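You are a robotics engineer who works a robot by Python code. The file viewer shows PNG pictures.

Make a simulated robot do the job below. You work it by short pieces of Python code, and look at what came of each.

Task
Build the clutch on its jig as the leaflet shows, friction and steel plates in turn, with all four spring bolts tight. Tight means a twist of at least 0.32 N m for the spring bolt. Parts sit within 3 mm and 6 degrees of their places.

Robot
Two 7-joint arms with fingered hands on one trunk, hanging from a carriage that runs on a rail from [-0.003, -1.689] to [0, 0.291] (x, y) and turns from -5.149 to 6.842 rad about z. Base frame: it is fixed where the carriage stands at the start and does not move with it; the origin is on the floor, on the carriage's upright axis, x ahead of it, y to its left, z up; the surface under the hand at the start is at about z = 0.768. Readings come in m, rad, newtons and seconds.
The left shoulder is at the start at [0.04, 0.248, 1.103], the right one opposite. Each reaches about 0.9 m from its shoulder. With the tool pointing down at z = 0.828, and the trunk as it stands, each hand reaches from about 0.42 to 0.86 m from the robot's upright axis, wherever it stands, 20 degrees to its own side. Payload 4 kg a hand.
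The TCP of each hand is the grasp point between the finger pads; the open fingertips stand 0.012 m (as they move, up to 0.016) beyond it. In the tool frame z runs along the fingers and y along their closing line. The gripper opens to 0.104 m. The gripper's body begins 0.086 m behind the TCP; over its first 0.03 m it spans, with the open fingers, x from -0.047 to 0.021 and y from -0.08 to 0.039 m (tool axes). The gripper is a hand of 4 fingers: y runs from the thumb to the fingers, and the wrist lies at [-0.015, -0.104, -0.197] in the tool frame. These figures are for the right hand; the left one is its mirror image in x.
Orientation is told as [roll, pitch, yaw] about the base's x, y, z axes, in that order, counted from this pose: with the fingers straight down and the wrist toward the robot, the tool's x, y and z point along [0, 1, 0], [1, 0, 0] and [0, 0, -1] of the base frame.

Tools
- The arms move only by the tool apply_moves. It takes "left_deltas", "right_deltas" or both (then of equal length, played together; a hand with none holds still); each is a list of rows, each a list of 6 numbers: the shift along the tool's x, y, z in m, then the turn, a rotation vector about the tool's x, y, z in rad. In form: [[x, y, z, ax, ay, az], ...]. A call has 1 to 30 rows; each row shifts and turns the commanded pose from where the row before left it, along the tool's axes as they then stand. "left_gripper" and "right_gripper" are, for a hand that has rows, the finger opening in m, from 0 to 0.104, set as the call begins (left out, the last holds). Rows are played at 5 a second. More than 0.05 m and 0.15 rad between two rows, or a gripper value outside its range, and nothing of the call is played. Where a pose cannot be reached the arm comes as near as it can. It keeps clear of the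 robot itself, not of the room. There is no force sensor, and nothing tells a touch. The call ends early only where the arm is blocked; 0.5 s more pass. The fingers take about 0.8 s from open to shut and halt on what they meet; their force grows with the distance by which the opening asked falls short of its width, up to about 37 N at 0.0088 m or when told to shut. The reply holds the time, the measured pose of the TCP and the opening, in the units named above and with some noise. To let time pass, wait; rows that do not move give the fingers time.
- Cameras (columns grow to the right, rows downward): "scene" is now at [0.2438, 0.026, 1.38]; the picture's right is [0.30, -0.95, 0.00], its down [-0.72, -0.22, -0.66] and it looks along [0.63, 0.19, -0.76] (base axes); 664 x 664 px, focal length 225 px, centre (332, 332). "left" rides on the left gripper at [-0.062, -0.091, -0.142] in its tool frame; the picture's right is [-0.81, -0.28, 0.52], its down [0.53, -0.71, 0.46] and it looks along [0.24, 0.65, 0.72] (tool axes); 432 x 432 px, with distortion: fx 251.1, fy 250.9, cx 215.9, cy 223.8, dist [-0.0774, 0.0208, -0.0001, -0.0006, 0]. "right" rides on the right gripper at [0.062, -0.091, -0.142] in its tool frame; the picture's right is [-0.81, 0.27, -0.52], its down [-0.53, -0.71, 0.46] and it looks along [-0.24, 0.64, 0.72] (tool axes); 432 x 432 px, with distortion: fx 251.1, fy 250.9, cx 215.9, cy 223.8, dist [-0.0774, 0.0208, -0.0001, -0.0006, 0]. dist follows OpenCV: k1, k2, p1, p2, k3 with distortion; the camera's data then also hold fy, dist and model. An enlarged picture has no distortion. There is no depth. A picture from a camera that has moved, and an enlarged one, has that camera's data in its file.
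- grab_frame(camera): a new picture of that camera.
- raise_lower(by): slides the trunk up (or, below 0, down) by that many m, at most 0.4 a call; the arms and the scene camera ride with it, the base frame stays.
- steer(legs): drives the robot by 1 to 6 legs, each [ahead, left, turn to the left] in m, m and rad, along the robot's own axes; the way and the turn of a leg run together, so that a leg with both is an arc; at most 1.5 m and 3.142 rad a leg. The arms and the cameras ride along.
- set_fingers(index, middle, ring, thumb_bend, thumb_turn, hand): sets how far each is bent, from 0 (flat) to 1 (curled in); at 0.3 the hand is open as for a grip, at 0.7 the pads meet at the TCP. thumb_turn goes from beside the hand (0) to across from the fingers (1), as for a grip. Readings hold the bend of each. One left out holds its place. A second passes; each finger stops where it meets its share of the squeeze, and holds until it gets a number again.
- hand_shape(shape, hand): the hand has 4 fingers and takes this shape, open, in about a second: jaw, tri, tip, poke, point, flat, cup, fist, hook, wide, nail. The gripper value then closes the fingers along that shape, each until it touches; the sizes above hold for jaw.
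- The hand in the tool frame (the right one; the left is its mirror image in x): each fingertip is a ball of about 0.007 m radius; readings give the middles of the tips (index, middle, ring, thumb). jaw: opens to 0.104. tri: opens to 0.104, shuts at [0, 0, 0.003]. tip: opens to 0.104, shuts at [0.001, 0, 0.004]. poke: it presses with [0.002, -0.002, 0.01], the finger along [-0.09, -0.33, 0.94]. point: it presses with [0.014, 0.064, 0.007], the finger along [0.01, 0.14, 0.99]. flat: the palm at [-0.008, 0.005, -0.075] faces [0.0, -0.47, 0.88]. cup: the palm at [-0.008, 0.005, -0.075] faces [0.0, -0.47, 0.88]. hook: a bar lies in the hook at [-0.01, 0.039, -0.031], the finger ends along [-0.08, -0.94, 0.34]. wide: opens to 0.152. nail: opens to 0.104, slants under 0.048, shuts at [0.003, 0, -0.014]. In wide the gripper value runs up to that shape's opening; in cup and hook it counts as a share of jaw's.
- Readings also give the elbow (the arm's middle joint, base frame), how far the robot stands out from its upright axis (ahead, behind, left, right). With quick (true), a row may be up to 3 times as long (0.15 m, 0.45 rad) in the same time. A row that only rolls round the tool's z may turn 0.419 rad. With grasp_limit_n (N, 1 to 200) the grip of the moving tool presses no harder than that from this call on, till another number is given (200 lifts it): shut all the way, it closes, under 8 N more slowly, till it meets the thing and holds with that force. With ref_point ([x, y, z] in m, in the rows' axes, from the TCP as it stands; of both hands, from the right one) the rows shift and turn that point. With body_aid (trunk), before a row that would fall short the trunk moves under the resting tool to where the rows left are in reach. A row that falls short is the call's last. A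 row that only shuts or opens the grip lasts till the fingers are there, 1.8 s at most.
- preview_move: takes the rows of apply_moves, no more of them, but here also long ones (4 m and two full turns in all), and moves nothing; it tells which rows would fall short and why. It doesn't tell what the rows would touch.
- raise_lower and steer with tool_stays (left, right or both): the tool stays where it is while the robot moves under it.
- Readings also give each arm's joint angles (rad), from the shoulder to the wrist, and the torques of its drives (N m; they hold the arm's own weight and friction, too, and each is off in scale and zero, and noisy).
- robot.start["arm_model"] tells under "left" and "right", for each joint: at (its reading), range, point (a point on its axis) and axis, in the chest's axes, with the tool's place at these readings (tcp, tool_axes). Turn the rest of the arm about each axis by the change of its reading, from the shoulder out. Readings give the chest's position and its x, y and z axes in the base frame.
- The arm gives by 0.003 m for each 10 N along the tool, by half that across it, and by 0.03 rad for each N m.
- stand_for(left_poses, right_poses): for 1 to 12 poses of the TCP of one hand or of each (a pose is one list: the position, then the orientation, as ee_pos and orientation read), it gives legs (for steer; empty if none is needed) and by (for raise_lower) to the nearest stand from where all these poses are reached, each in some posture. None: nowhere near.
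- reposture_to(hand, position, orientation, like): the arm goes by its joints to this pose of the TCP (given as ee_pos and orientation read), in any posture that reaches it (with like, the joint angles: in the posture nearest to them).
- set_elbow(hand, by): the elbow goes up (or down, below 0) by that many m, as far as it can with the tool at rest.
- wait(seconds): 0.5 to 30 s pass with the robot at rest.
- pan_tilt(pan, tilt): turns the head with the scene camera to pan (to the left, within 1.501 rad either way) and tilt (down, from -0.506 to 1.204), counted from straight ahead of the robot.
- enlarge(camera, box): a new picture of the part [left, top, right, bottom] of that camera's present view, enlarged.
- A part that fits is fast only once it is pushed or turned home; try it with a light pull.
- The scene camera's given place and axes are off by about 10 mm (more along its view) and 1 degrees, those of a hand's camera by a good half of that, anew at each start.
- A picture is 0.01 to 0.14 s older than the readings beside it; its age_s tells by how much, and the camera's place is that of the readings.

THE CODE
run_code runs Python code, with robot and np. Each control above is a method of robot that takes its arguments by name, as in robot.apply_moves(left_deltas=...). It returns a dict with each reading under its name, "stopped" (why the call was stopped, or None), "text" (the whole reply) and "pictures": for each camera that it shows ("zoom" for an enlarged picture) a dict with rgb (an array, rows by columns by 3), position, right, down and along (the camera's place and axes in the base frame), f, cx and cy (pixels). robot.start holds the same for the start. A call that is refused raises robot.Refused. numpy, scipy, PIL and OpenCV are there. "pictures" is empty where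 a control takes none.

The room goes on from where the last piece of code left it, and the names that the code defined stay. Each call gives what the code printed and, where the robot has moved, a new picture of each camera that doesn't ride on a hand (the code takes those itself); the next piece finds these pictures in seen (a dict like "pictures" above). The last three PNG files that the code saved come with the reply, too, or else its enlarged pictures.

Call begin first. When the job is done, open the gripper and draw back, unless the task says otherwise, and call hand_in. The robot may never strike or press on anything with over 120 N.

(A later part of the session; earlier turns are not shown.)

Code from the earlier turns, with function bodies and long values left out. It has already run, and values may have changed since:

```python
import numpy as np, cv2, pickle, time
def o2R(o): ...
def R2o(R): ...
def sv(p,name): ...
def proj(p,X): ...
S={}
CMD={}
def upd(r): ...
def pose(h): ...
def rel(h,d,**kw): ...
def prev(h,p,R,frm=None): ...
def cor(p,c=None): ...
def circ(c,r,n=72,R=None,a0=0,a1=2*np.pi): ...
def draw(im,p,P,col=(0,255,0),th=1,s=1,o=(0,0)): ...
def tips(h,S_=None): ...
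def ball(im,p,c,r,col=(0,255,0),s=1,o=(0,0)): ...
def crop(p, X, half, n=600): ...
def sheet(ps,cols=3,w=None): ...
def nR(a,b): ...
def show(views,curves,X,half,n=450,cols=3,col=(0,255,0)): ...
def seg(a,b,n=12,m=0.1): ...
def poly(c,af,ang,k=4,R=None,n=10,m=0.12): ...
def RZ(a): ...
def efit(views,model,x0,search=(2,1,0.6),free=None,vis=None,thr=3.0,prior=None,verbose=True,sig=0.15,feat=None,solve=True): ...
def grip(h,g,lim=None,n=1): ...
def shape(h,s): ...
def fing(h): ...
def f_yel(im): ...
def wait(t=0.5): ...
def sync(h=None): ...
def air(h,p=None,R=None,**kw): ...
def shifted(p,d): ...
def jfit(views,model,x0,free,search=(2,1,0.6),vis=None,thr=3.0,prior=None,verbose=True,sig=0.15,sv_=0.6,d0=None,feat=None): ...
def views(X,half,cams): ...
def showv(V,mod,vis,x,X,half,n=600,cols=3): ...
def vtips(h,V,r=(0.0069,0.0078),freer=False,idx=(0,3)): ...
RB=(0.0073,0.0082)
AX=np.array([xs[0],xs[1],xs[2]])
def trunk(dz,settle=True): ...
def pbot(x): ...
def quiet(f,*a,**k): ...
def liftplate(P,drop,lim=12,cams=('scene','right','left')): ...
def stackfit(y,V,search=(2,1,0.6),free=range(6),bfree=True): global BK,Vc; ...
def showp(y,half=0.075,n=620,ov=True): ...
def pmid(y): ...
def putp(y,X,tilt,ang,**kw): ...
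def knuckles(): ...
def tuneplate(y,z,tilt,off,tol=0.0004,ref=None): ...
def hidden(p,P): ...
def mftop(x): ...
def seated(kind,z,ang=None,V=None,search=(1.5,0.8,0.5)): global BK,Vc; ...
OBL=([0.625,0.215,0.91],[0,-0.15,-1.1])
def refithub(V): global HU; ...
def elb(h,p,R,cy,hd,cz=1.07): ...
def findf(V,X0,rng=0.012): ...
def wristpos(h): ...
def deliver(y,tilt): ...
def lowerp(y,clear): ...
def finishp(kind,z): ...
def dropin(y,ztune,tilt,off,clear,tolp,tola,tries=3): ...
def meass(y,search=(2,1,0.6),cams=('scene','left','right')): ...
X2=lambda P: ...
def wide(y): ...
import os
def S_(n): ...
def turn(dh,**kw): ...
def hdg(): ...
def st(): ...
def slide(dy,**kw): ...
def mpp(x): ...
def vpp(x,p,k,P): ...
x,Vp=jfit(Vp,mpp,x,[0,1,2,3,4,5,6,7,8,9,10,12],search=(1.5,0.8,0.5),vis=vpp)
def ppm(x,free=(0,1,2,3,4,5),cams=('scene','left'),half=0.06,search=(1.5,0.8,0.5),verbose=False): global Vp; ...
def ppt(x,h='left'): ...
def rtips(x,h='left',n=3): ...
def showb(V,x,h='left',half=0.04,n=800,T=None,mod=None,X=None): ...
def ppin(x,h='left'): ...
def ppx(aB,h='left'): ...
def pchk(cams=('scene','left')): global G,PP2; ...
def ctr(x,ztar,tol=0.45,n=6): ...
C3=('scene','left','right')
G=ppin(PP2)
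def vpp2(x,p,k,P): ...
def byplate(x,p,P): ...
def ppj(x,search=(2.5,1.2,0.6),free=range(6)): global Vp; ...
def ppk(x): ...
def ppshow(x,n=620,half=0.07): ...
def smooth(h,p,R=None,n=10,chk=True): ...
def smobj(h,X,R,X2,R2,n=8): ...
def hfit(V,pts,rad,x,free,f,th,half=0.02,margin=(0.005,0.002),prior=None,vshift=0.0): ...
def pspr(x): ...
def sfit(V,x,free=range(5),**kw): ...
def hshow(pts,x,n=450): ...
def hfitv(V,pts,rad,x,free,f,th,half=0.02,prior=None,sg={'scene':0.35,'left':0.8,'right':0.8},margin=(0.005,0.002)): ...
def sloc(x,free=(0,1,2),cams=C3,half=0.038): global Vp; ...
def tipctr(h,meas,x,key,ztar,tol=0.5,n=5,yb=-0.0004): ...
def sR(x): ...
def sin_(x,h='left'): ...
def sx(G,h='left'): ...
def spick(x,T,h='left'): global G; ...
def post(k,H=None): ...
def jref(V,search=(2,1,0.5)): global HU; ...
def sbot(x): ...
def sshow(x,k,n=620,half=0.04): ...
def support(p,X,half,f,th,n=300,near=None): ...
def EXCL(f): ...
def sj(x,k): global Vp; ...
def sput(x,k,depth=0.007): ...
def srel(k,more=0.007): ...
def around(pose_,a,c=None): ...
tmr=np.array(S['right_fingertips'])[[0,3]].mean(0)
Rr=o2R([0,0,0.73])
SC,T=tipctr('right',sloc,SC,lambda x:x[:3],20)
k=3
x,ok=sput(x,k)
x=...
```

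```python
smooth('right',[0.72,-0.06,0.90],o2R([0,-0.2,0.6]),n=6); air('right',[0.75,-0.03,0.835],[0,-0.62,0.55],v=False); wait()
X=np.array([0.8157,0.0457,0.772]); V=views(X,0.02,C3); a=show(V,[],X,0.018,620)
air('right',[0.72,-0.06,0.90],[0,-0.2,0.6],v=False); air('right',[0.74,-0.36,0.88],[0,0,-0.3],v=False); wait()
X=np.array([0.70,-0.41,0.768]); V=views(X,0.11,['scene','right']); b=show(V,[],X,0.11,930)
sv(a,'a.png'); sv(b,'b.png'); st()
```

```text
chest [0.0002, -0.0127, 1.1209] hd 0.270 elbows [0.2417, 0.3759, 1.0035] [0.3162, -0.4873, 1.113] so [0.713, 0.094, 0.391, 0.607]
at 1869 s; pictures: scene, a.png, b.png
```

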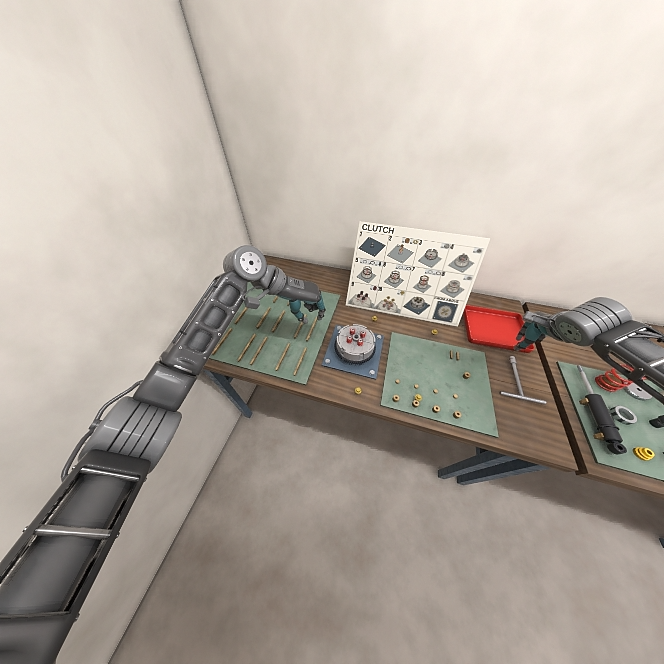

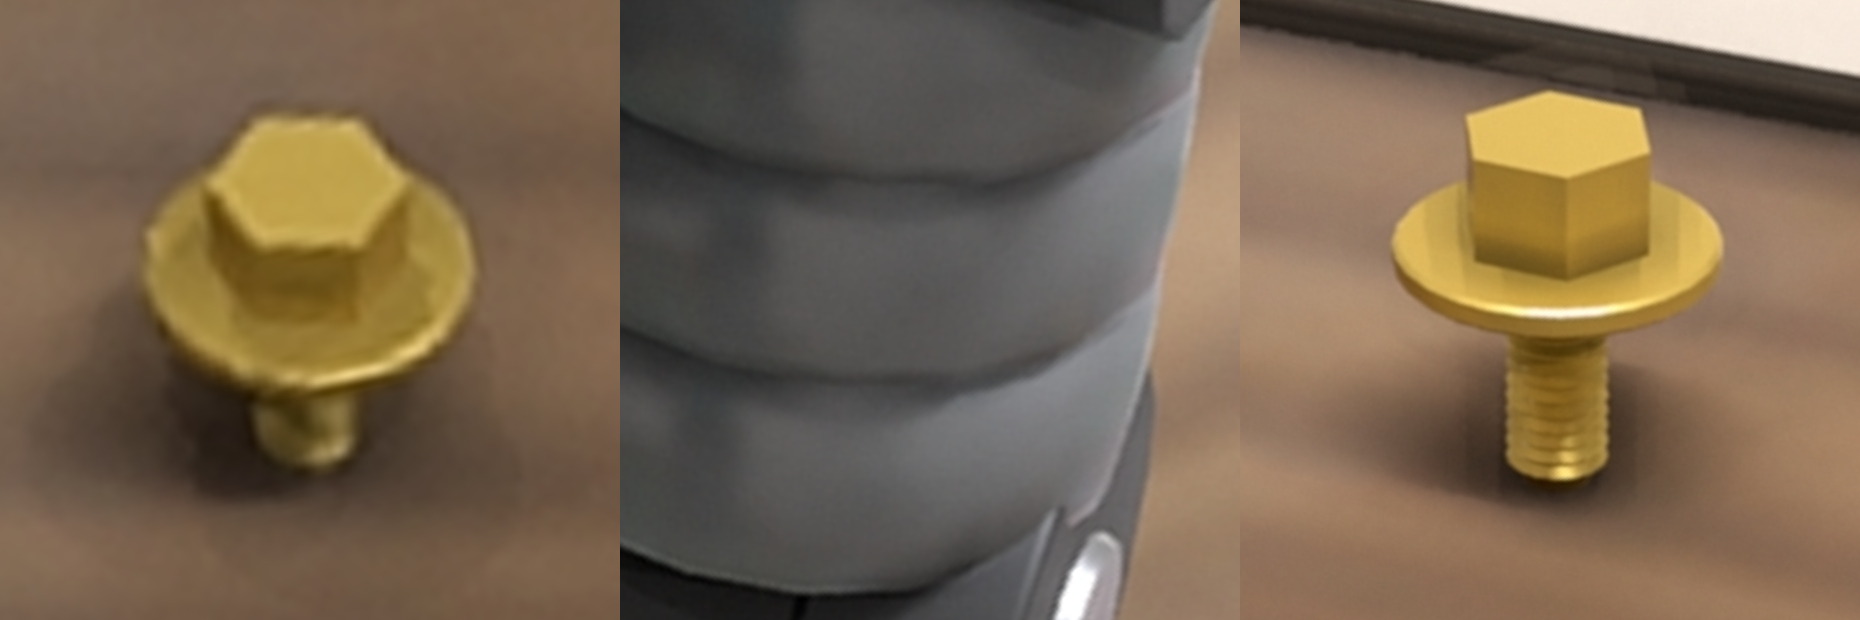

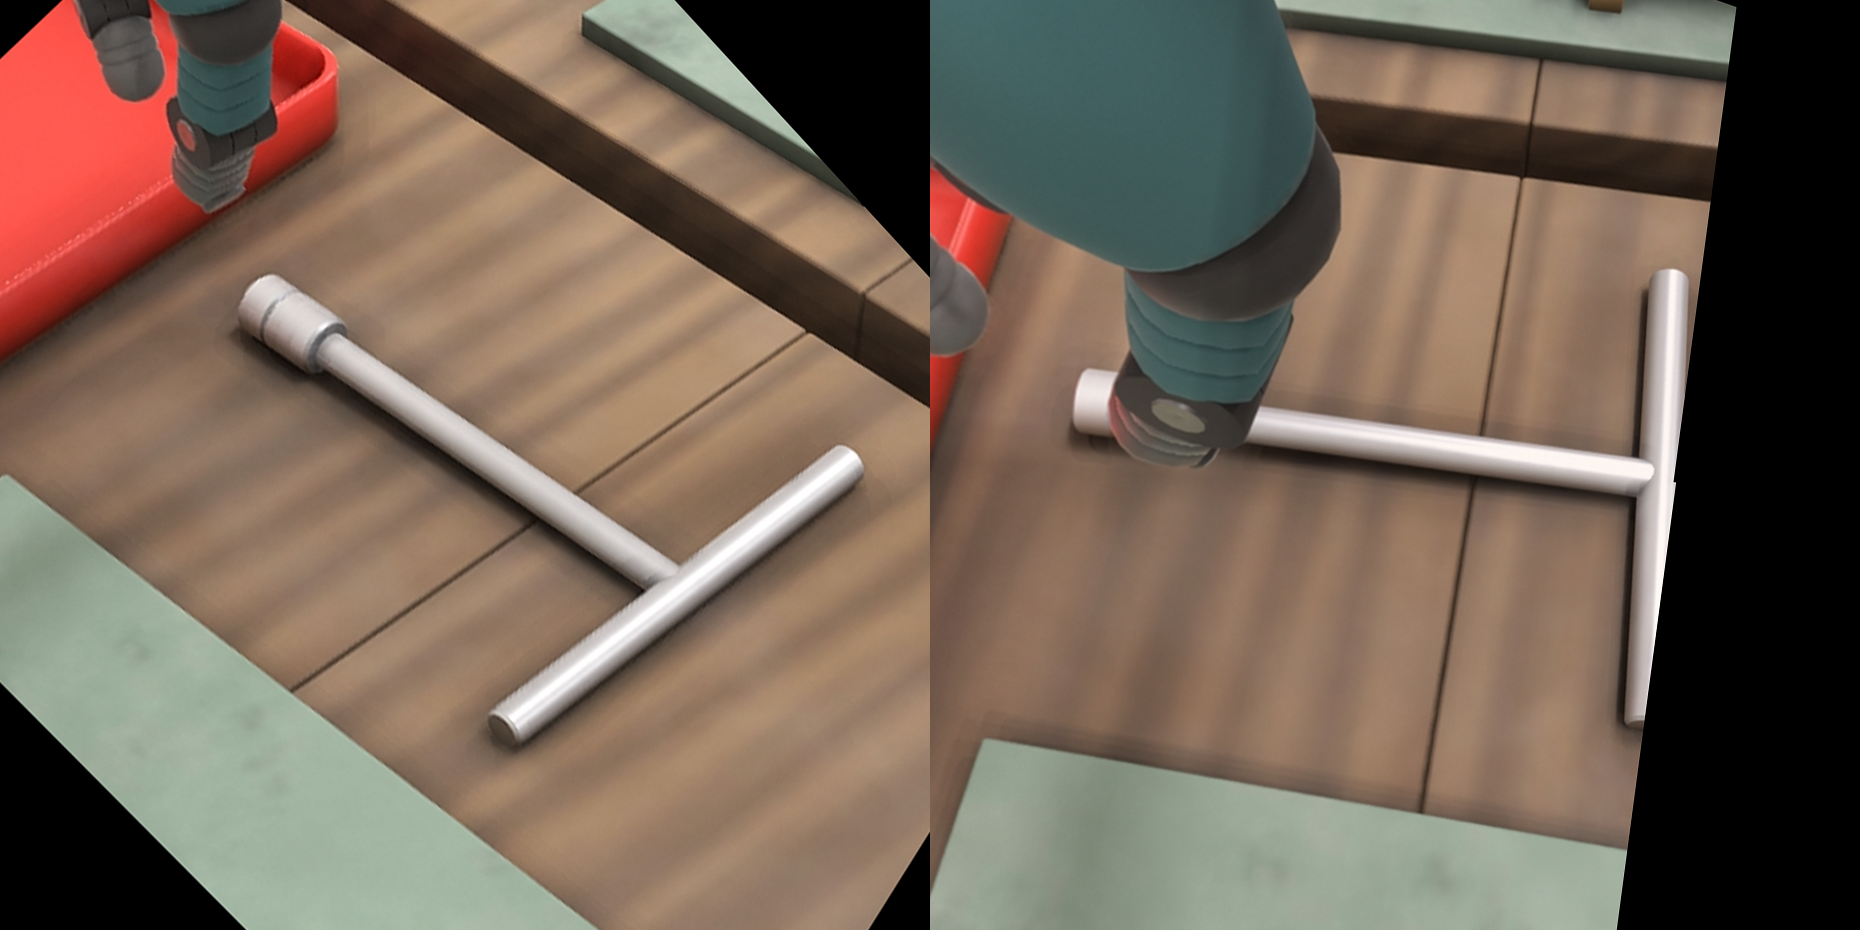

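```python
air('right',[0.70,-0.2,0.92],[0,0,0.3],v=False); shape('right','nail'); grip('right',0.019,200)
air('right',[0.66,-0.08,0.93],[0.14,0,0.6],v=False); air('left',[0.60,0.07,0.90],[0,-0.85,-1.0],v=False); wait(); fing('right'); st()
def tgrid(V,h,half=0.03,n=620,c=(0,0,-0.01)):
    p,R=pose(h); Rl=o2R([0,0,R2o(R)[2]]); X=p+R@np.array(c); out=[]
    for v in V:
        q=crop(v,X,half,n)
        for t,r in zip(tips(h)[[0,3]],RB): ball(q['rgb'],q,t,r,(255,0,0))
        out.append(q)
    return out
X=pose('right')[0]+[0,0,0.01]; V=views(X,0.035,C3); Q=tgrid(V,'right'); sv(sheet(Q),'a.png')
for p in V: v=X-p['position']; print(p['cam'],np.degrees(np.arctan2(v[1],v[0])).round(),np.degrees(np.arcsin(-v[2]/np.linalg.norm(v))).round(),np.linalg.norm(v).round(3))
```

```text
right nail gap 0.0189 bend [0.72, 0.93, 0.95, 0.5, 1.0] tips mm [[3.5, 17.1, -13.5], [-7.9, -3.8, -46.5], [-24.6, -7.1, -54.9], [3.5, -15.9, -15.3]]
chest [0.0004, -0.0138, 1.121] hd 0.270 elbows [0.1596, 0.3365, 0.873] [0.3647, -0.4369, 1.1162] so [0.677, 0.094, 0.367, 0.577]
scene -17.0 46.0 0.635
left -52.0 -3.0 0.326
right 10.0 55.0 0.171
at 1878 s; pictures: scene, a.png
```

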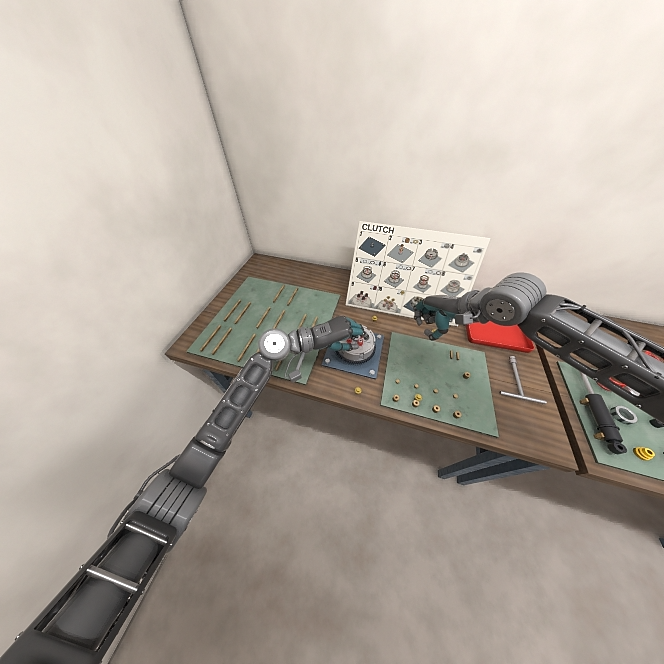

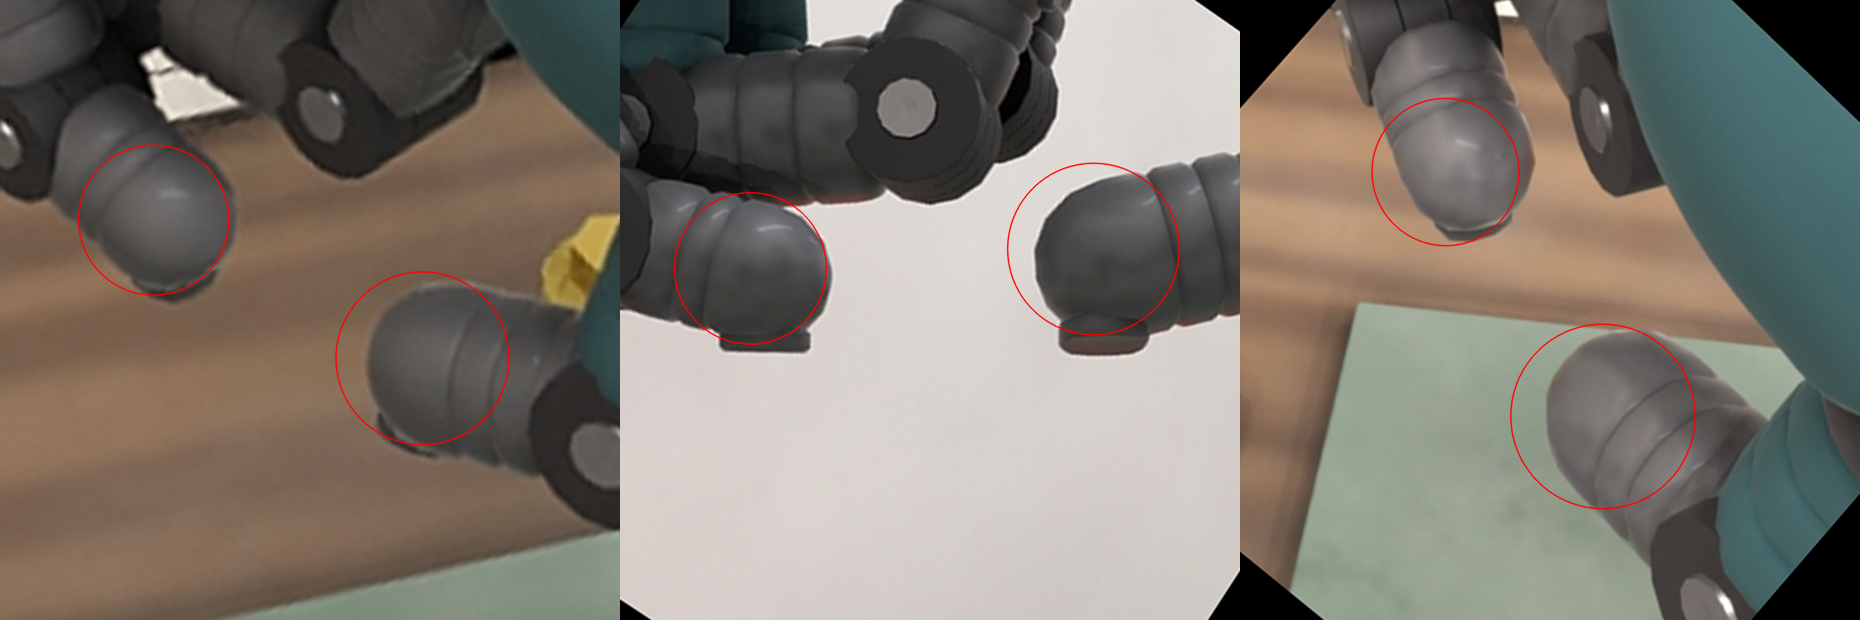

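```python
S_('fitball')
RN=(0.0066,0.0075)
def vt(h,V,r=RN):
    T=quiet(vtips,h,V,r); return T
ims=[]
for g in (0.021,0.016,0.011,0.007):
    if g==0.021: grip('right',0.027)
    grip('right',g); wait(); V=views(X,0.035,C3); p,R=pose('right'); R=CMD['right'][1]
    T=vt('right',V); T2=tips('right')[[0,3]]; cam=cor(V[2])['position']; p_=cam-R@np.array([0.062,-0.091,-0.142])
    print(g,S['right_finger_gap'],'vis',((T-CMD['right'][0])@R*1000).round(1).tolist(),'read',(np.array(S['right_fingertips'])[[0,3]]*1000).round(1).tolist())
    q=crop(V[1],X,0.03,450)
    for t,r in zip(T,RN): ball(q['rgb'],q,t,r,(255,0,0))
    ims.append(q)
sv(sheet(ims,4),'a.png')
```

```text
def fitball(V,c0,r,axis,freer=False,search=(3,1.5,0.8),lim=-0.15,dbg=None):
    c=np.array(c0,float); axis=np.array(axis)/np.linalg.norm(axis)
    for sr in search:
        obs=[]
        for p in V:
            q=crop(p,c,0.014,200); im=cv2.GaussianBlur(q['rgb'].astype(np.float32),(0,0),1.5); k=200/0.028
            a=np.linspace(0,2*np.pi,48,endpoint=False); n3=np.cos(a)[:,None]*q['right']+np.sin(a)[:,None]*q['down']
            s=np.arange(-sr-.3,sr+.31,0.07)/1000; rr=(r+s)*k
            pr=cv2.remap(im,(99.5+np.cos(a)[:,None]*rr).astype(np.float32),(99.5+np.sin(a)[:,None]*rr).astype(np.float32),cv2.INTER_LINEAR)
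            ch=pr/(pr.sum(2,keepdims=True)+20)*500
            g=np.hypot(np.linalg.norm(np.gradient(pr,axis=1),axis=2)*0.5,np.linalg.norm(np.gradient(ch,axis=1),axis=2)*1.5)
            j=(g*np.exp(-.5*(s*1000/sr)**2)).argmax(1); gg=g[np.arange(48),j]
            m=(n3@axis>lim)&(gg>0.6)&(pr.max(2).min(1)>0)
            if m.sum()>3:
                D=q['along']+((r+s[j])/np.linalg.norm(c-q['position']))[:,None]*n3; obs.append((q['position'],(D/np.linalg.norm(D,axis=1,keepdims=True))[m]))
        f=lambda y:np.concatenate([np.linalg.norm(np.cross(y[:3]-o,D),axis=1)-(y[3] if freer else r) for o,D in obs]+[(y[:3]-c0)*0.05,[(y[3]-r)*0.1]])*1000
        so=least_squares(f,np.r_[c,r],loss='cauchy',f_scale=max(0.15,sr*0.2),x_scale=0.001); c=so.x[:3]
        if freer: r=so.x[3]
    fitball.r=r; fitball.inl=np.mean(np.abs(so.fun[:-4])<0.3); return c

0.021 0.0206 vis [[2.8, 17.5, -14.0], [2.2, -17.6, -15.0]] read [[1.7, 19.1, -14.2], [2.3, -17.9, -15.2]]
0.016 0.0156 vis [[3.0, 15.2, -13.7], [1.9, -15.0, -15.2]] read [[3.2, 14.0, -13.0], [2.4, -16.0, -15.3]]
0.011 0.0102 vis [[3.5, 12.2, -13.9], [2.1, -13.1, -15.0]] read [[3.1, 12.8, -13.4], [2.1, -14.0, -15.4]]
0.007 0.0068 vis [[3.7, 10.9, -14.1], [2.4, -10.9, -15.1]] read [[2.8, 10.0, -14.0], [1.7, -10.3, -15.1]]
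at 1884 s; pictures: scene, a.png
```

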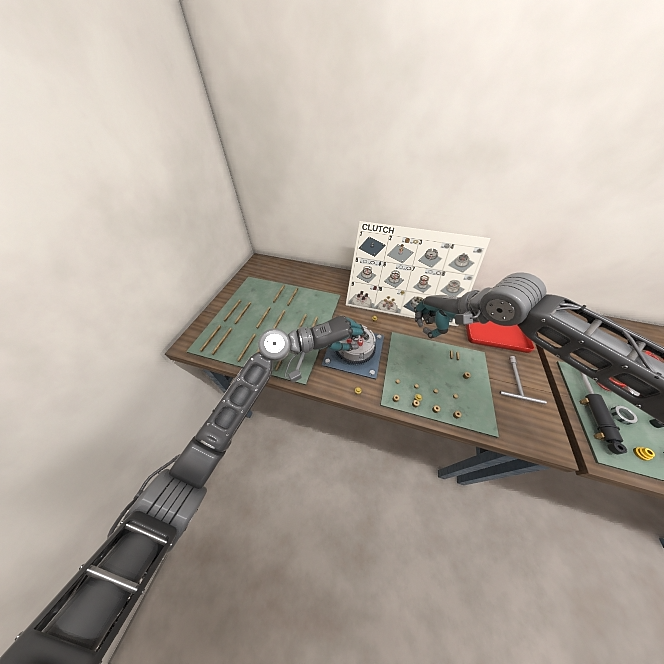

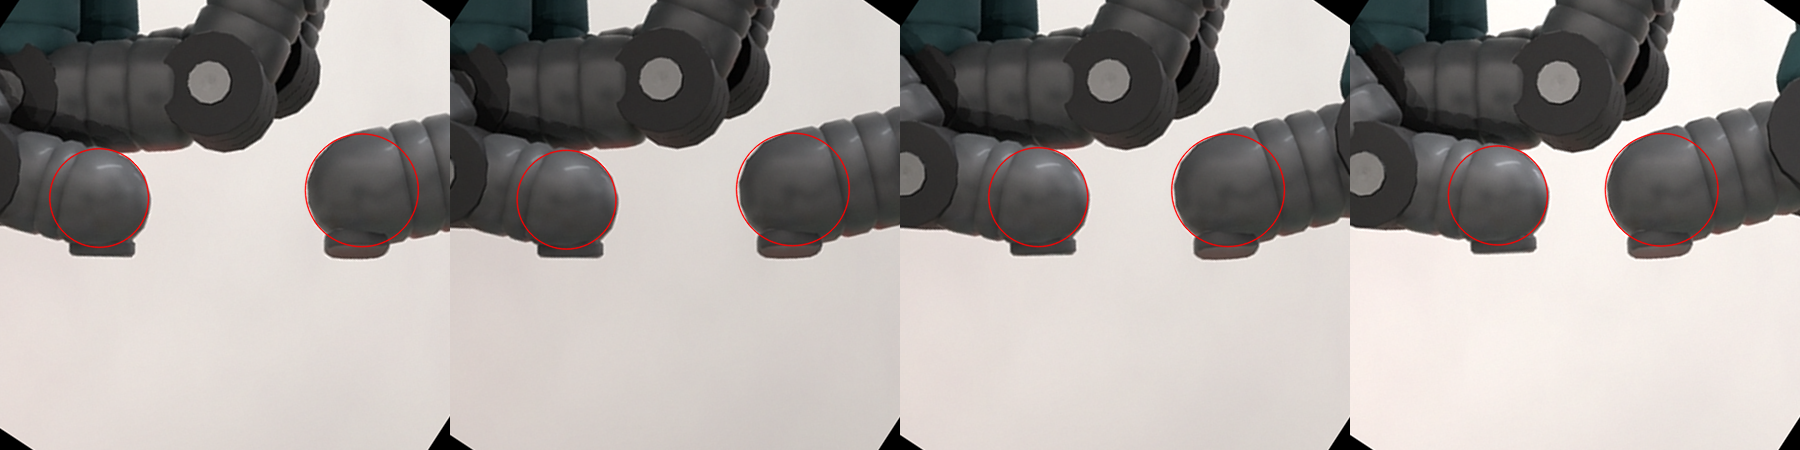

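```python
code='''
CAMT={'left':np.array([-0.062,-0.091,-0.142]),'right':np.array([0.062,-0.091,-0.142])}
def obspose(h,X,az,el,dist):
    R=o2R([0,-(np.radians(47)-el),az]); v=np.array([np.cos(el)*np.cos(az),np.cos(el)*np.sin(az),-np.sin(el)])
    return np.array(X)-dist*v-R@CAMT[h],R
SPH=np.array([[0,0.02,0.003,0.011],[0,-0.02,0.003,0.011],[0,0.03,-0.016,0.011],[0,-0.035,-0.018,0.012],[0,-0.04,-0.06,0.026],[-0.012,-0.01,-0.085,0.045],[-0.013,-0.05,-0.13,0.045],[-0.015,-0.104,-0.197,0.052],[0.062,-0.091,-0.142,0.03],[-0.011,0.03,-0.05,0.03]])
def sph(h,p,R):
    s=SPH.copy(); s[:,0]*=1 if h=='right' else -1; return np.array(p)+s[:,:3]@R.T,s[:,3]
def clr(h,p=None,R=None,other=None):
    if p is None: p,R=CMD[h]
    R=R if np.ndim(R)==2 else o2R(R); c,r=sph(h,p,R); rr=np.hypot(c[:,0]-AX[0],c[:,1]-AX[1])
    d=dict(table=(c[:,2]-r-0.79).min(),jig=(np.hypot(np.maximum(rr-0.068,0),np.maximum(c[:,2]-0.83,0))-r).min(),posts=(np.hypot(np.maximum(rr-0.034,0),np.maximum(c[:,2]-0.868,0))-r).min(),
      leaf=((0.8625-0.0195*c[:,1]+0.577*(c[:,2]-0.76)-c[:,0])*0.866-r).min())
    o='left' if h=='right' else 'right'; c2,r2=sph(o,*(other or CMD[o])); d['hand']=(np.linalg.norm(c[:,None]-c2[None],axis=2)-r[:,None]-r2[None]).min()
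    return {k:int(round(v*1000)) for k,v in d.items()}
NG=24
def mb(x): # cx cy ztop a b ang af hh rf tf rs L
    R=nR(x[3],x[4])@RZ(x[5]); c=np.array(x[:3]); d=R[:,2]; C=poly(c,x[6],0,6,R,6,0.18)
    C+=[circ(c-d*(x[7]+0.0003),x[8],60,R),circ(c-d*(x[7]+x[9]-0.0003),x[8],60,R),circ(c-d*(x[11]-0.0007),x[10],20,R)]
    rc=x[6]/np.sqrt(3)
    for k in range(6):
        a=np.pi/6+k*np.pi/3; u=R@np.array([np.cos(a),np.sin(a),0])*rc; C.append(seg(c+u,c+u-d*x[7],5,0.15))
    for k in range(NG):
        a=k*2*np.pi/NG; u=R@np.array([np.cos(a),np.sin(a),0])*x[10]; C.append(seg(c+u-d*(x[7]+x[9]),c+u-d*(x[11]-0.001),12,0.04))
    return C
def ymask(p):
    if '_y' not in p:
        m=(f_yel(p['rgb'])>YTH).astype(np.uint8); p['_y']=cv2.distanceTransform(1-m,cv2.DIST_L2,3)
    return p['_y']
def vb(x,p,k,P,tol=None):
    R=nR(x[3],x[4]); c=np.array(x[:3]); Q=(P-c)@R; v=(p['position']-P)@R; n=Q[:,:2]/np.linalg.norm(Q[:,:2],axis=1,keepdims=True); vh=np.linalg.norm(v[:,:2],axis=1)
    s=(n*v[:,:2]).sum(1)/vh; ok=np.ones(len(P),bool)
    if k==6:
        ok=s<0.05
        for hh in np.linspace(0.001,x[7],5): ok&=np.linalg.norm(Q[:,:2]+v[:,:2]*(hh/v[:,2])[:,None],axis=1)>0.0064
    elif k==7: ok=s>-0.05
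    elif 9<=k<15: ok=s>-0.35
    elif k==8 or k>=15:
        ok=(s>0.1) if k==8 else np.abs(s)<np.sin(np.pi/NG)
        t=(-x[7]-x[9]-Q[:,2])/np.maximum(v[:,2],1e-4); ok&=np.linalg.norm(Q[:,:2]+v[:,:2]*t[:,None],axis=1)>x[8]+0.0006
        if vb.floor is not None: ok&=P[:,2]>vb.floor
    if not ok.any(): return ok
    D=ymask(p); uv=np.round(proj(p,P)).astype(int); ins=(uv>=0).all(1)&(uv[:,0]<D.shape[1])&(uv[:,1]<D.shape[0]); uv[~ins]=0
    return ok&ins&(D[uv[:,1],uv[:,0]]<vb.tol*p['f']/np.linalg.norm(v[0])+1)
vb.tol=0.001; vb.floor=None; YTH=110
def pb(x):
    R=nR(x[3],x[4])@RZ(x[5]); c=np.array(x[:3]); d=R[:,2]
    return np.vstack([circ(c-d*0.0002,0.0053,18,R),circ(c-d*(x[7]+0.0003),x[8]-0.0002,36,R),circ(c-d*(x[7]+x[9]-0.0003),x[8]-0.0002,36,R),circ(c-d*(x[11]-0.0005),x[10]-0.0003,18,R)])
def bcrops(V,x,half=0.024,n=400): return [crop(p,x[:3]-[0,0,0.009],half,n) for p in V]
def bang(V,x):
    best=[]
    for a in x[5]+np.radians(np.arange(-30,30,5)):
        z=x.copy(); z[5]=a; efit(V,lambda z:mb(z)[:6]+mb(z)[9:15],z,search=(0.5,),vis=lambda z,p,k,P:vb(z,p,k if k<6 else k+3,P),solve=False,verbose=False); best.append((efit.score,a))
    z=x.copy(); z[5]=max(best)[1]; return z
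def bshow(V,x,half=0.02,n=620): return showv(V,mb,vb,x,x[:3]-[0,0,0.009],half,n)
'''
open('lib40.py','w').write(code); exec(code); S_('f_yel')
B1=np.array([0.8157,0.0457,0.7823,0,0,0,0.010,0.0064,0.0095,0.0016,0.003,0.022])
grip('right',0.021,200); Rn=o2R([0.12,0,0.55]); tn=np.array([0.0026,0,-0.0145])
pl,Rl=obspose('left',B1[:3]-[0,0,0.006],-0.95,np.radians(27),0.30); print(pl,clr('left',pl,Rl,other=(B1[:3]-Rn@tn,Rn)),prev('left',pl,Rl)[:80])
print(clr('right',B1[:3]-Rn@tn,Rn,other=(pl,Rl)),prev('right',B1[:3]-Rn@tn,Rn)[:80])
```

```text
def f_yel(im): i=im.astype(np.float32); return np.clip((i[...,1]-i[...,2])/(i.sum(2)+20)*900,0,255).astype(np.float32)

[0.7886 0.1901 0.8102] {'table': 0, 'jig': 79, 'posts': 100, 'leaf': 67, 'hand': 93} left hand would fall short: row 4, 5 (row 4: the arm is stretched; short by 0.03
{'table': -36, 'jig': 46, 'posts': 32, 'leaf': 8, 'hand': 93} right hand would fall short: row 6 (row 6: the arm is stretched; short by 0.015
at 1885 s; pictures: scene
```

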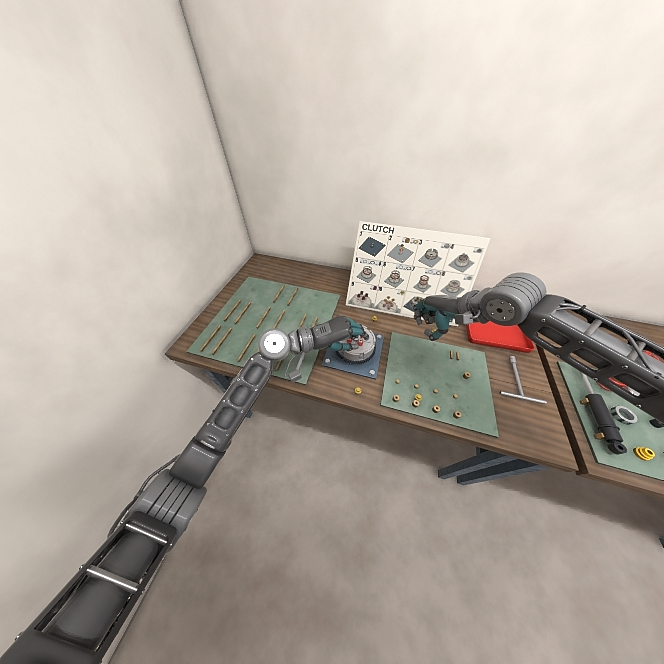

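```python
air('left',[0.56,0.20,0.92],[0,-0.4,-0.95],v=False); air('right',[0.55,-0.05,0.92],Rn,v=False)
turn(-0.2,tool_stays='both'); trunk(1.075-S['chest position'][2]); sync(); upd(robot.pan_tilt(pan=0.1,tilt=1.0))
B1[:3]=[0.5195,0.047,0.782]; B1[5]=1.057
pl,Rl=obspose('left',B1[:3]-[0,0,0.006],-0.95,np.radians(26),0.31); print(pl,clr('left',pl,Rl,other=(B1[:3]-Rn@tn,Rn)),prev('left',pl,Rl)[:80])
air('left',pl+[0,0,0.01],Rl,v=False); air('right',B1[:3]+[0,0,0.03]-Rn@tn,Rn,v=False); wait(); st()
V=views(B1[:3],0.04,C3)
q=crop(V[0],B1[:3]-[0,0,0.009],0.02,300); print(np.percentile(f_yel(q['rgb']),[5,30,50,70,80,90]))
q=crop(V[1],B1[:3]-[0,0,0.009],0.02,300); print(np.percentile(f_yel(q['rgb']),[5,30,50,70,80,90]))
sv(show(V,[],B1[:3],0.04,620),'a.png'); sv(sheet([np.repeat(f_yel(crop(p,B1[:3],0.04,400)['rgb'])[...,None],3,2).astype(np.uint8) for p in V]),'b.png')
```

```text
chest [0.0015, -0.0122, 1.1253] hd 0.071 elbows [0.1627, 0.4701, 0.942] [0.3212, -0.4513, 1.1155] so [0.618, 0.094, 0.551, 0.525]
[0.4869 0.1992 0.8119] {'table': 1, 'jig': 104, 'posts': 132, 'leaf': 329, 'hand': 102} every row is in reach
left fingertips at the last pose, as now bent (base frame)
chest [-0.0003, -0.0143, 1.0759] hd 0.071 elbows [0.0956, 0.4945, 0.8943] [0.3568, -0.3801, 1.0281] so [0.58, 0.094, 0.586, 0.454]
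[ 0.      1.6917  7.0312 51.2195 57.3248 63.7975]
[ 36.4162  42.9936  46.5517  51.1111  55.0218 158.1081]
at 1896 s; pictures: scene, a.png, b.png
```

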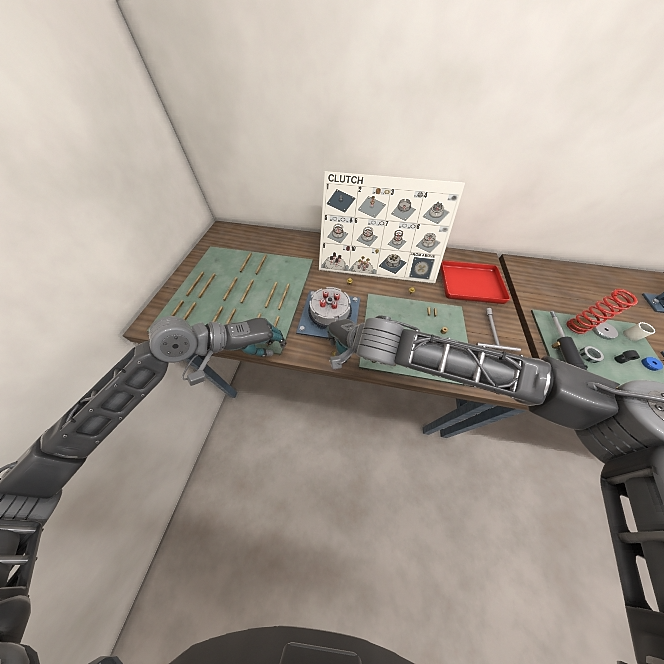

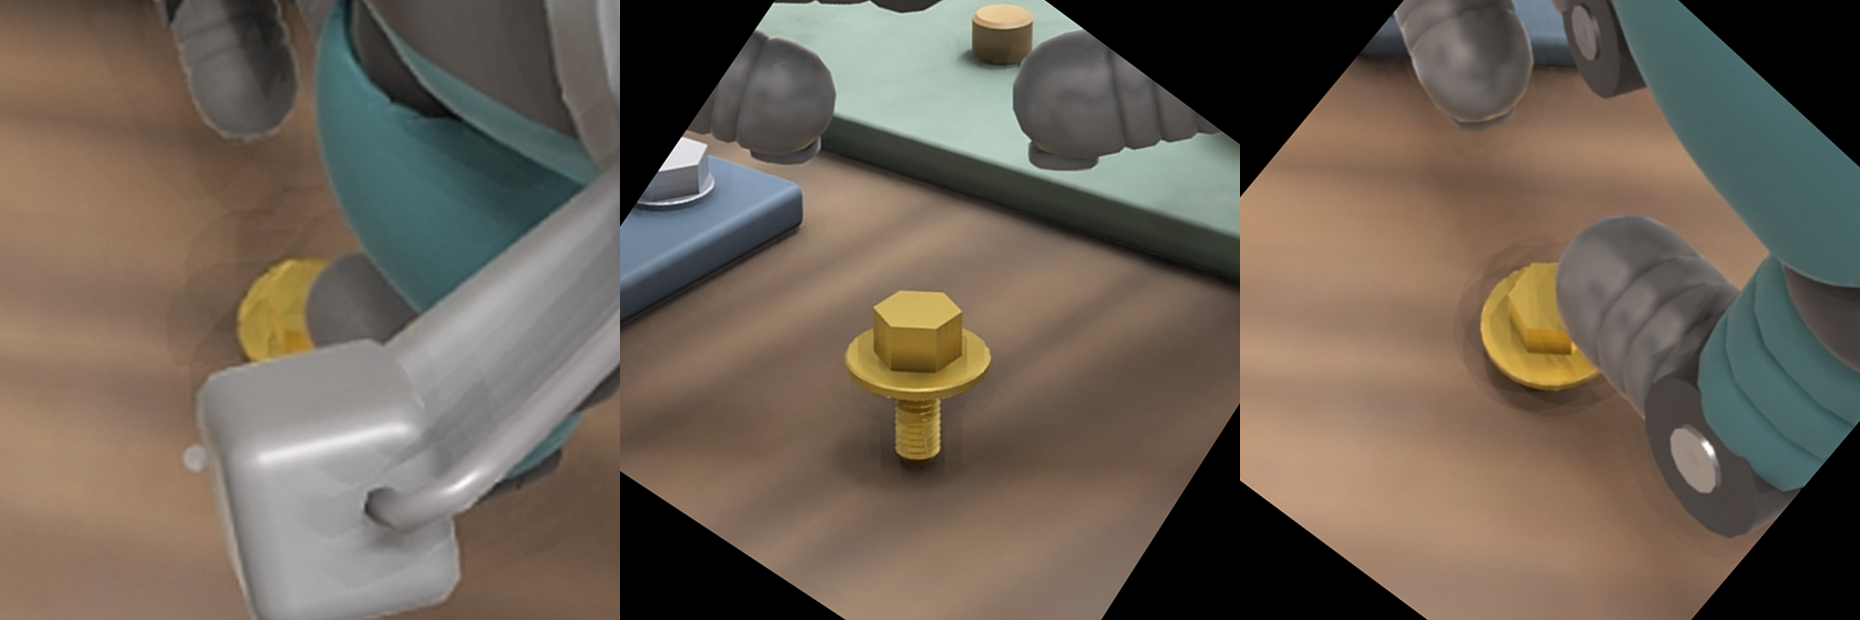

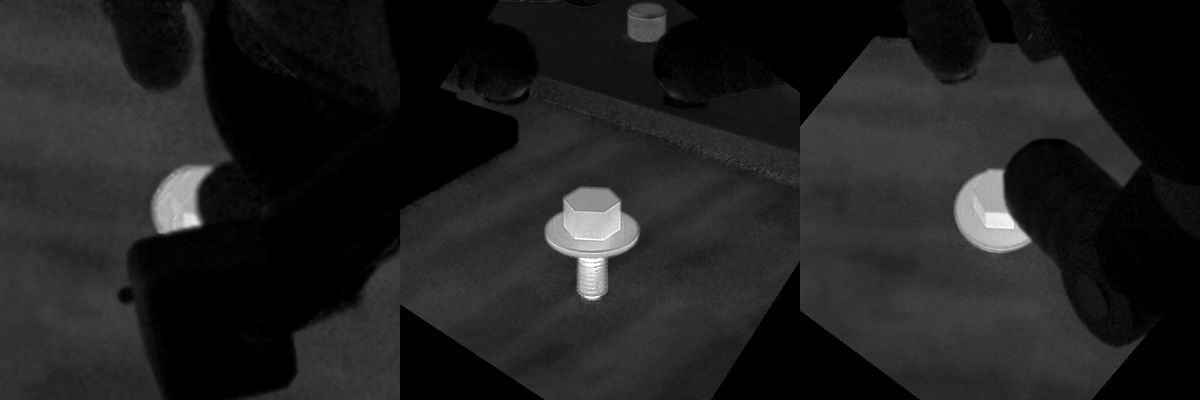

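```python
code='''
def bfit(V,x,free=(0,1,2,5),ang=False,search=(1.0,0.5),sv_=0.8,hull=True,prior=None):
    x=np.array(x,float)
    if hull:
        c=x.copy(); fr=[i for i in free if i<5]
        z=x.copy(); z[2]-=0.009
        z,V=hfitv(V,lambda y:pb(np.r_[y[:2],y[2]+0.009,y[3:]]),0.0002,z,fr,f_yel,YTH,prior=lambda y:(y[3:5]-c[3:5])*8,sg={'scene':sv_*0.5,'left':sv_,'right':sv_},margin=(0.005,0.002)); x[:5]=z[:5]; x[2]+=0.009
    Q=bcrops(V,x)
    if ang: x=bang(Q,x)
    if sv_>0.2:
        x,Q2=jfit(Q,mb,x,free,search=search,vis=vb,sv_=0.5,verbose=False,prior=prior); V=[shifted(p,d) for p,d in zip(V,jfit.D)]; bfit.inl=jfit.inl; bfit.n=jfit.n
    else:
        x=efit(Q,mb,x,search=search,free=free,vis=vb,verbose=False,prior=prior); bfit.inl=efit.inl; bfit.n=efit.n
    return x,V
'''
open('lib41.py','w').write(code); exec(code)
x,Vp=bfit(V[1:],B1,ang=True); print(x.round(4),bfit.inl,bfit.n)
x2,Vp2=bfit(Vp,x,free=(0,1,2,5,6,7,8,9,10,11),hull=False,search=(0.8,0.5,0.4)); print(x2.round(4),bfit.inl,bfit.n)
sv(np.vstack([bshow(Vp,x),bshow(Vp2,x2)]),'a.png')
```

```text
[0.5214 0.047  0.7818 0.     0.     1.0485 0.01   0.0064 0.0095 0.0016 0.003  0.022 ] 0.7875647668393783 193
[0.5214 0.0471 0.7818 0.     0.     1.0495 0.01   0.0065 0.0095 0.0007 0.003  0.0216] 0.9796954314720813 197
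at 1896 s; pictures: a.png
```

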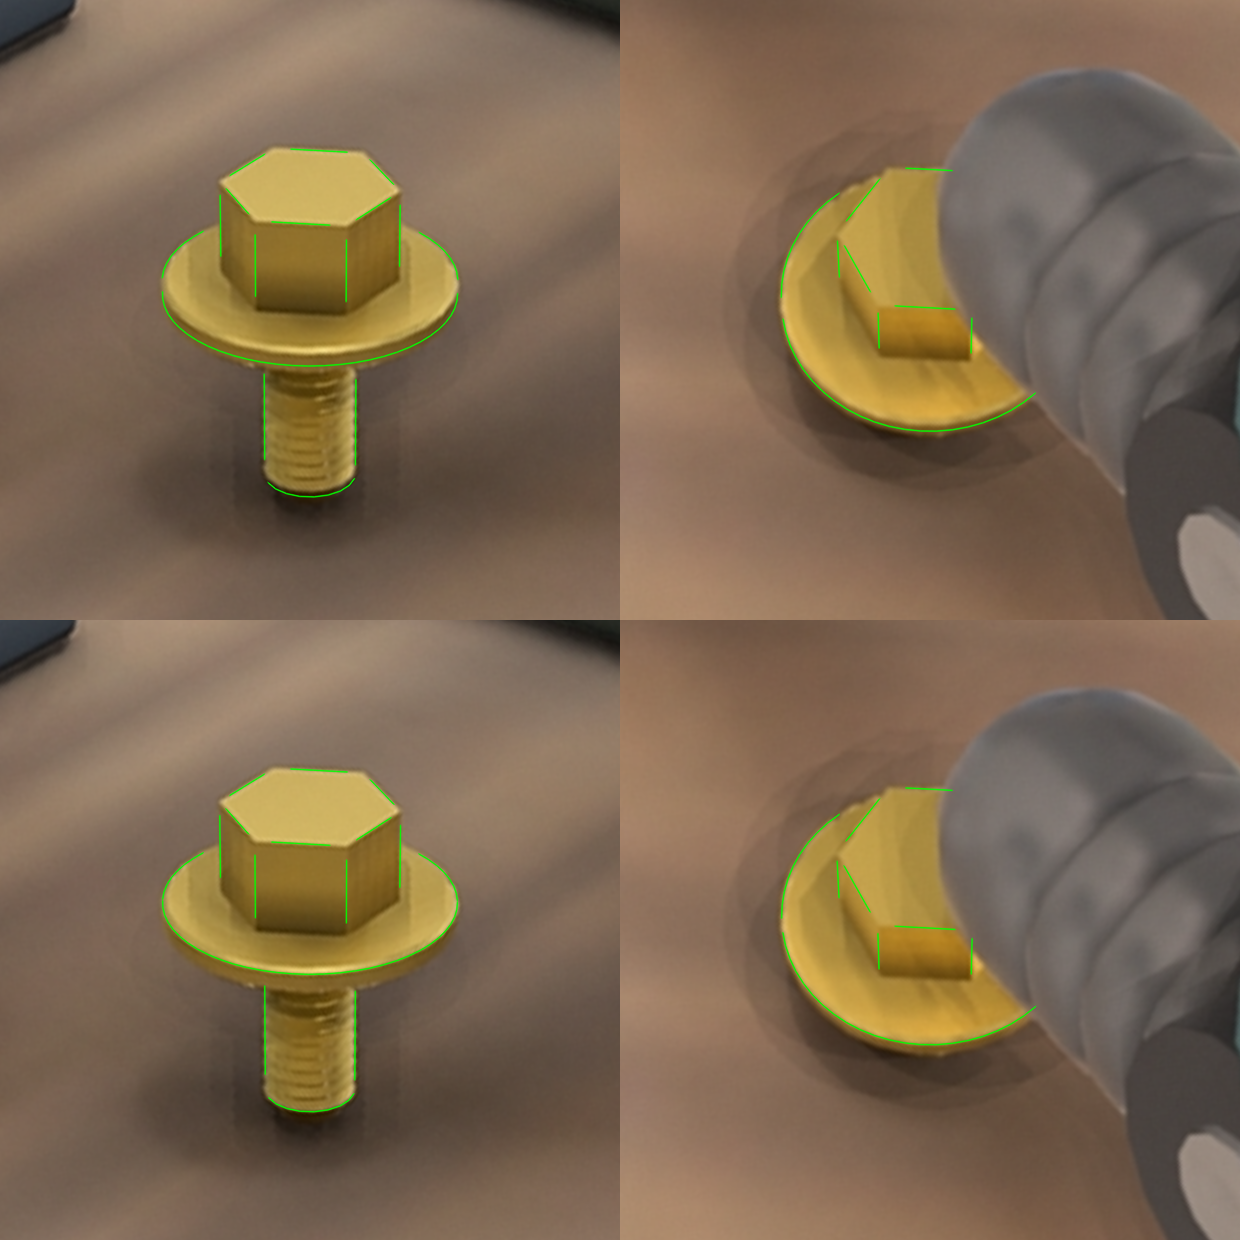

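```python
code='''
def bcrops(V,x,half=0.024,n=400):
    o=[]
    for p in V:
        q=crop(p,x[:3]-[0,0,0.009],half,n); ymask(q); im=q['rgb']; ye=np.clip((f_yel(im)-40)*2.0,0,220)
        q['rgb']=np.dstack([ye,im.mean(2)*0.9,(im.max(2)>0)*1.]).astype(np.uint8)*(im.max(2)>0)[...,None].astype(np.uint8); o.append(q)
    return o
def bloc(x,cams=('left','right'),**kw):
    global Vp
    V=views(x[:3]-[0,0,0.002],0.036,cams); x,Vp=bfit(V,x,**kw); return x
def bctr(h,x,ztar,cams=('left','right'),tol=0.35,n=7):
    for i in range(n+1):
        wait(); x=bloc(x,cams); T=vt(h,Vp); R=CMD[h][1]; c=x[:3]-[0,0,0.0074]
        ew=(T.mean(0)[:2]+0.00015*R[:2,1]-c[:2])*1000; hg=(T[:,2]-c[2])*1000; ey=R[:2,1]@ew; ex=R[1,1]*-ew[0]+R[0,1]*ew[1]
        print('bolt',x[:3].round(4),'inl %.2f'%bfit.inl,'tips off along %.2f across %.2f'%(ey,ex),'h',hg.round(1),'dist %.1f'%(np.linalg.norm(T[0]-T[1])*1000))
        if (abs(ey)<tol and abs(ex)<tol*1.5 and abs(hg.mean()-ztar)<3) or i==n: break
        rel(h,[-ew[0]/1000,-ew[1]/1000,(ztar-hg.mean())/1000+(0.0012 if i%2 else -0.0012)*(i>0)],v=False)
    return x,T
def bview(V,x,T=None,half=0.025,n=620):
    out=[]
    for p in V:
        q=crop(p,x[:3]-[0,0,0.007],half,n)
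        for k,P in enumerate(mb(x)):
            m=vb(x,q,k,P)
            for i in range(len(P)-1):
                if m[i] and m[i+1]: draw(q['rgb'],q,P[i:i+2])
        if T is not None:
            for t,r in zip(T,RN): ball(q['rgb'],q,t,r,(255,0,0))
        out.append(q)
    return sheet(out,3)
'''
open('lib42.py','w').write(code); exec(code)
x2,Vp2=bfit(Vp,x,free=(0,1,2,5,6,7,8,9,10,11),hull=False,search=(0.8,0.5,0.4)); print(x2.round(5).tolist(),bfit.inl,bfit.n); a=bshow(Vp2,x2)
B1=x2.copy(); B1,T=bctr('right',B1,17); sv(np.vstack([a,bview(Vp,B1,T)]),'a.png')
```

```text
[0.52126, 0.04711, 0.78207, 0.0, 0.0, 1.05281, 0.01011, 0.00653, 0.00955, 0.00198, 0.00318, 0.02201] 0.9619565217391305 184
bolt [0.5216 0.0471 0.7817] inl 0.96 tips off along -1.36 across 1.02 h [36.6 38.4] dist 35.8
bolt [0.5217 0.0462 0.782 ] inl 0.91 tips off along -0.30 across 0.06 h [16.3 18.2] dist 35.9
at 1897 s; pictures: scene, a.png
```

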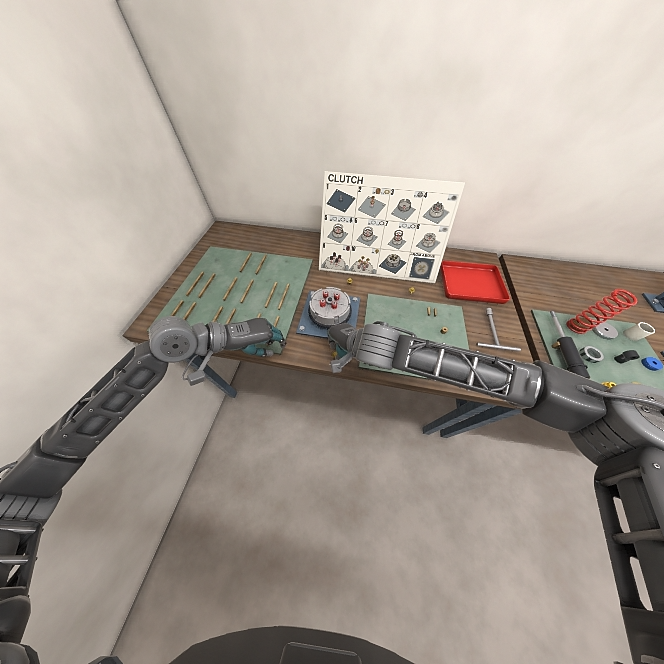

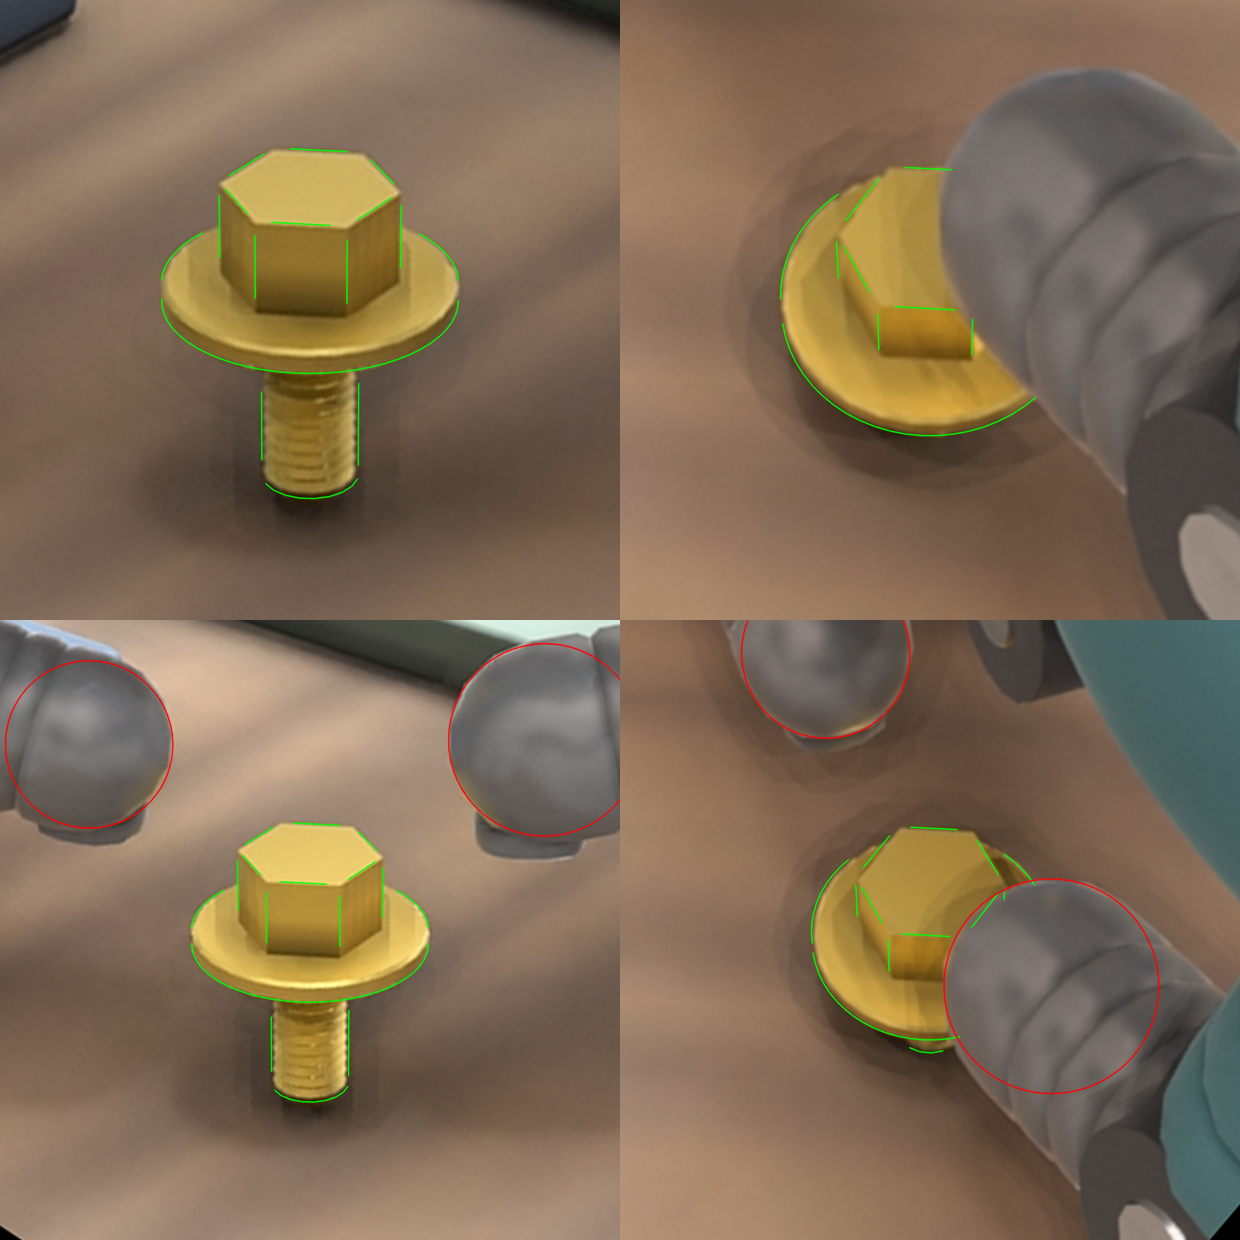

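```python
print(clr('left'))
trunk(-0.006); B1=bloc(B1); T=vt('right',Vp); print((T-B1[:3]+[0,0,0.0075])@o2R([0,0,0.55])*1000)
trunk(B1[2]-0.0075+0.0043-T[0,2]); B1=bloc(B1); T=vt('right',Vp); print((T-B1[:3]+[0,0,0.0075])@o2R([0,0,0.55])*1000, B1[:6].round(4),bfit.inl)
sv(bview(Vp,B1,T),'a.png')
```

```text
{'table': 12, 'jig': 108, 'posts': 133, 'leaf': 335, 'hand': 102}
[[ -0.0437  17.6698  -9.8573]
 [ -0.0228 -18.252  -11.6487]]
[[ -0.0985  17.6097  -4.8082]
 [ -0.8855 -16.8267  -4.6279]] [0.5209 0.0466 0.7837 0.     0.     1.0524] 0.9406392694063926
at 1900 s; pictures: scene, a.png
```

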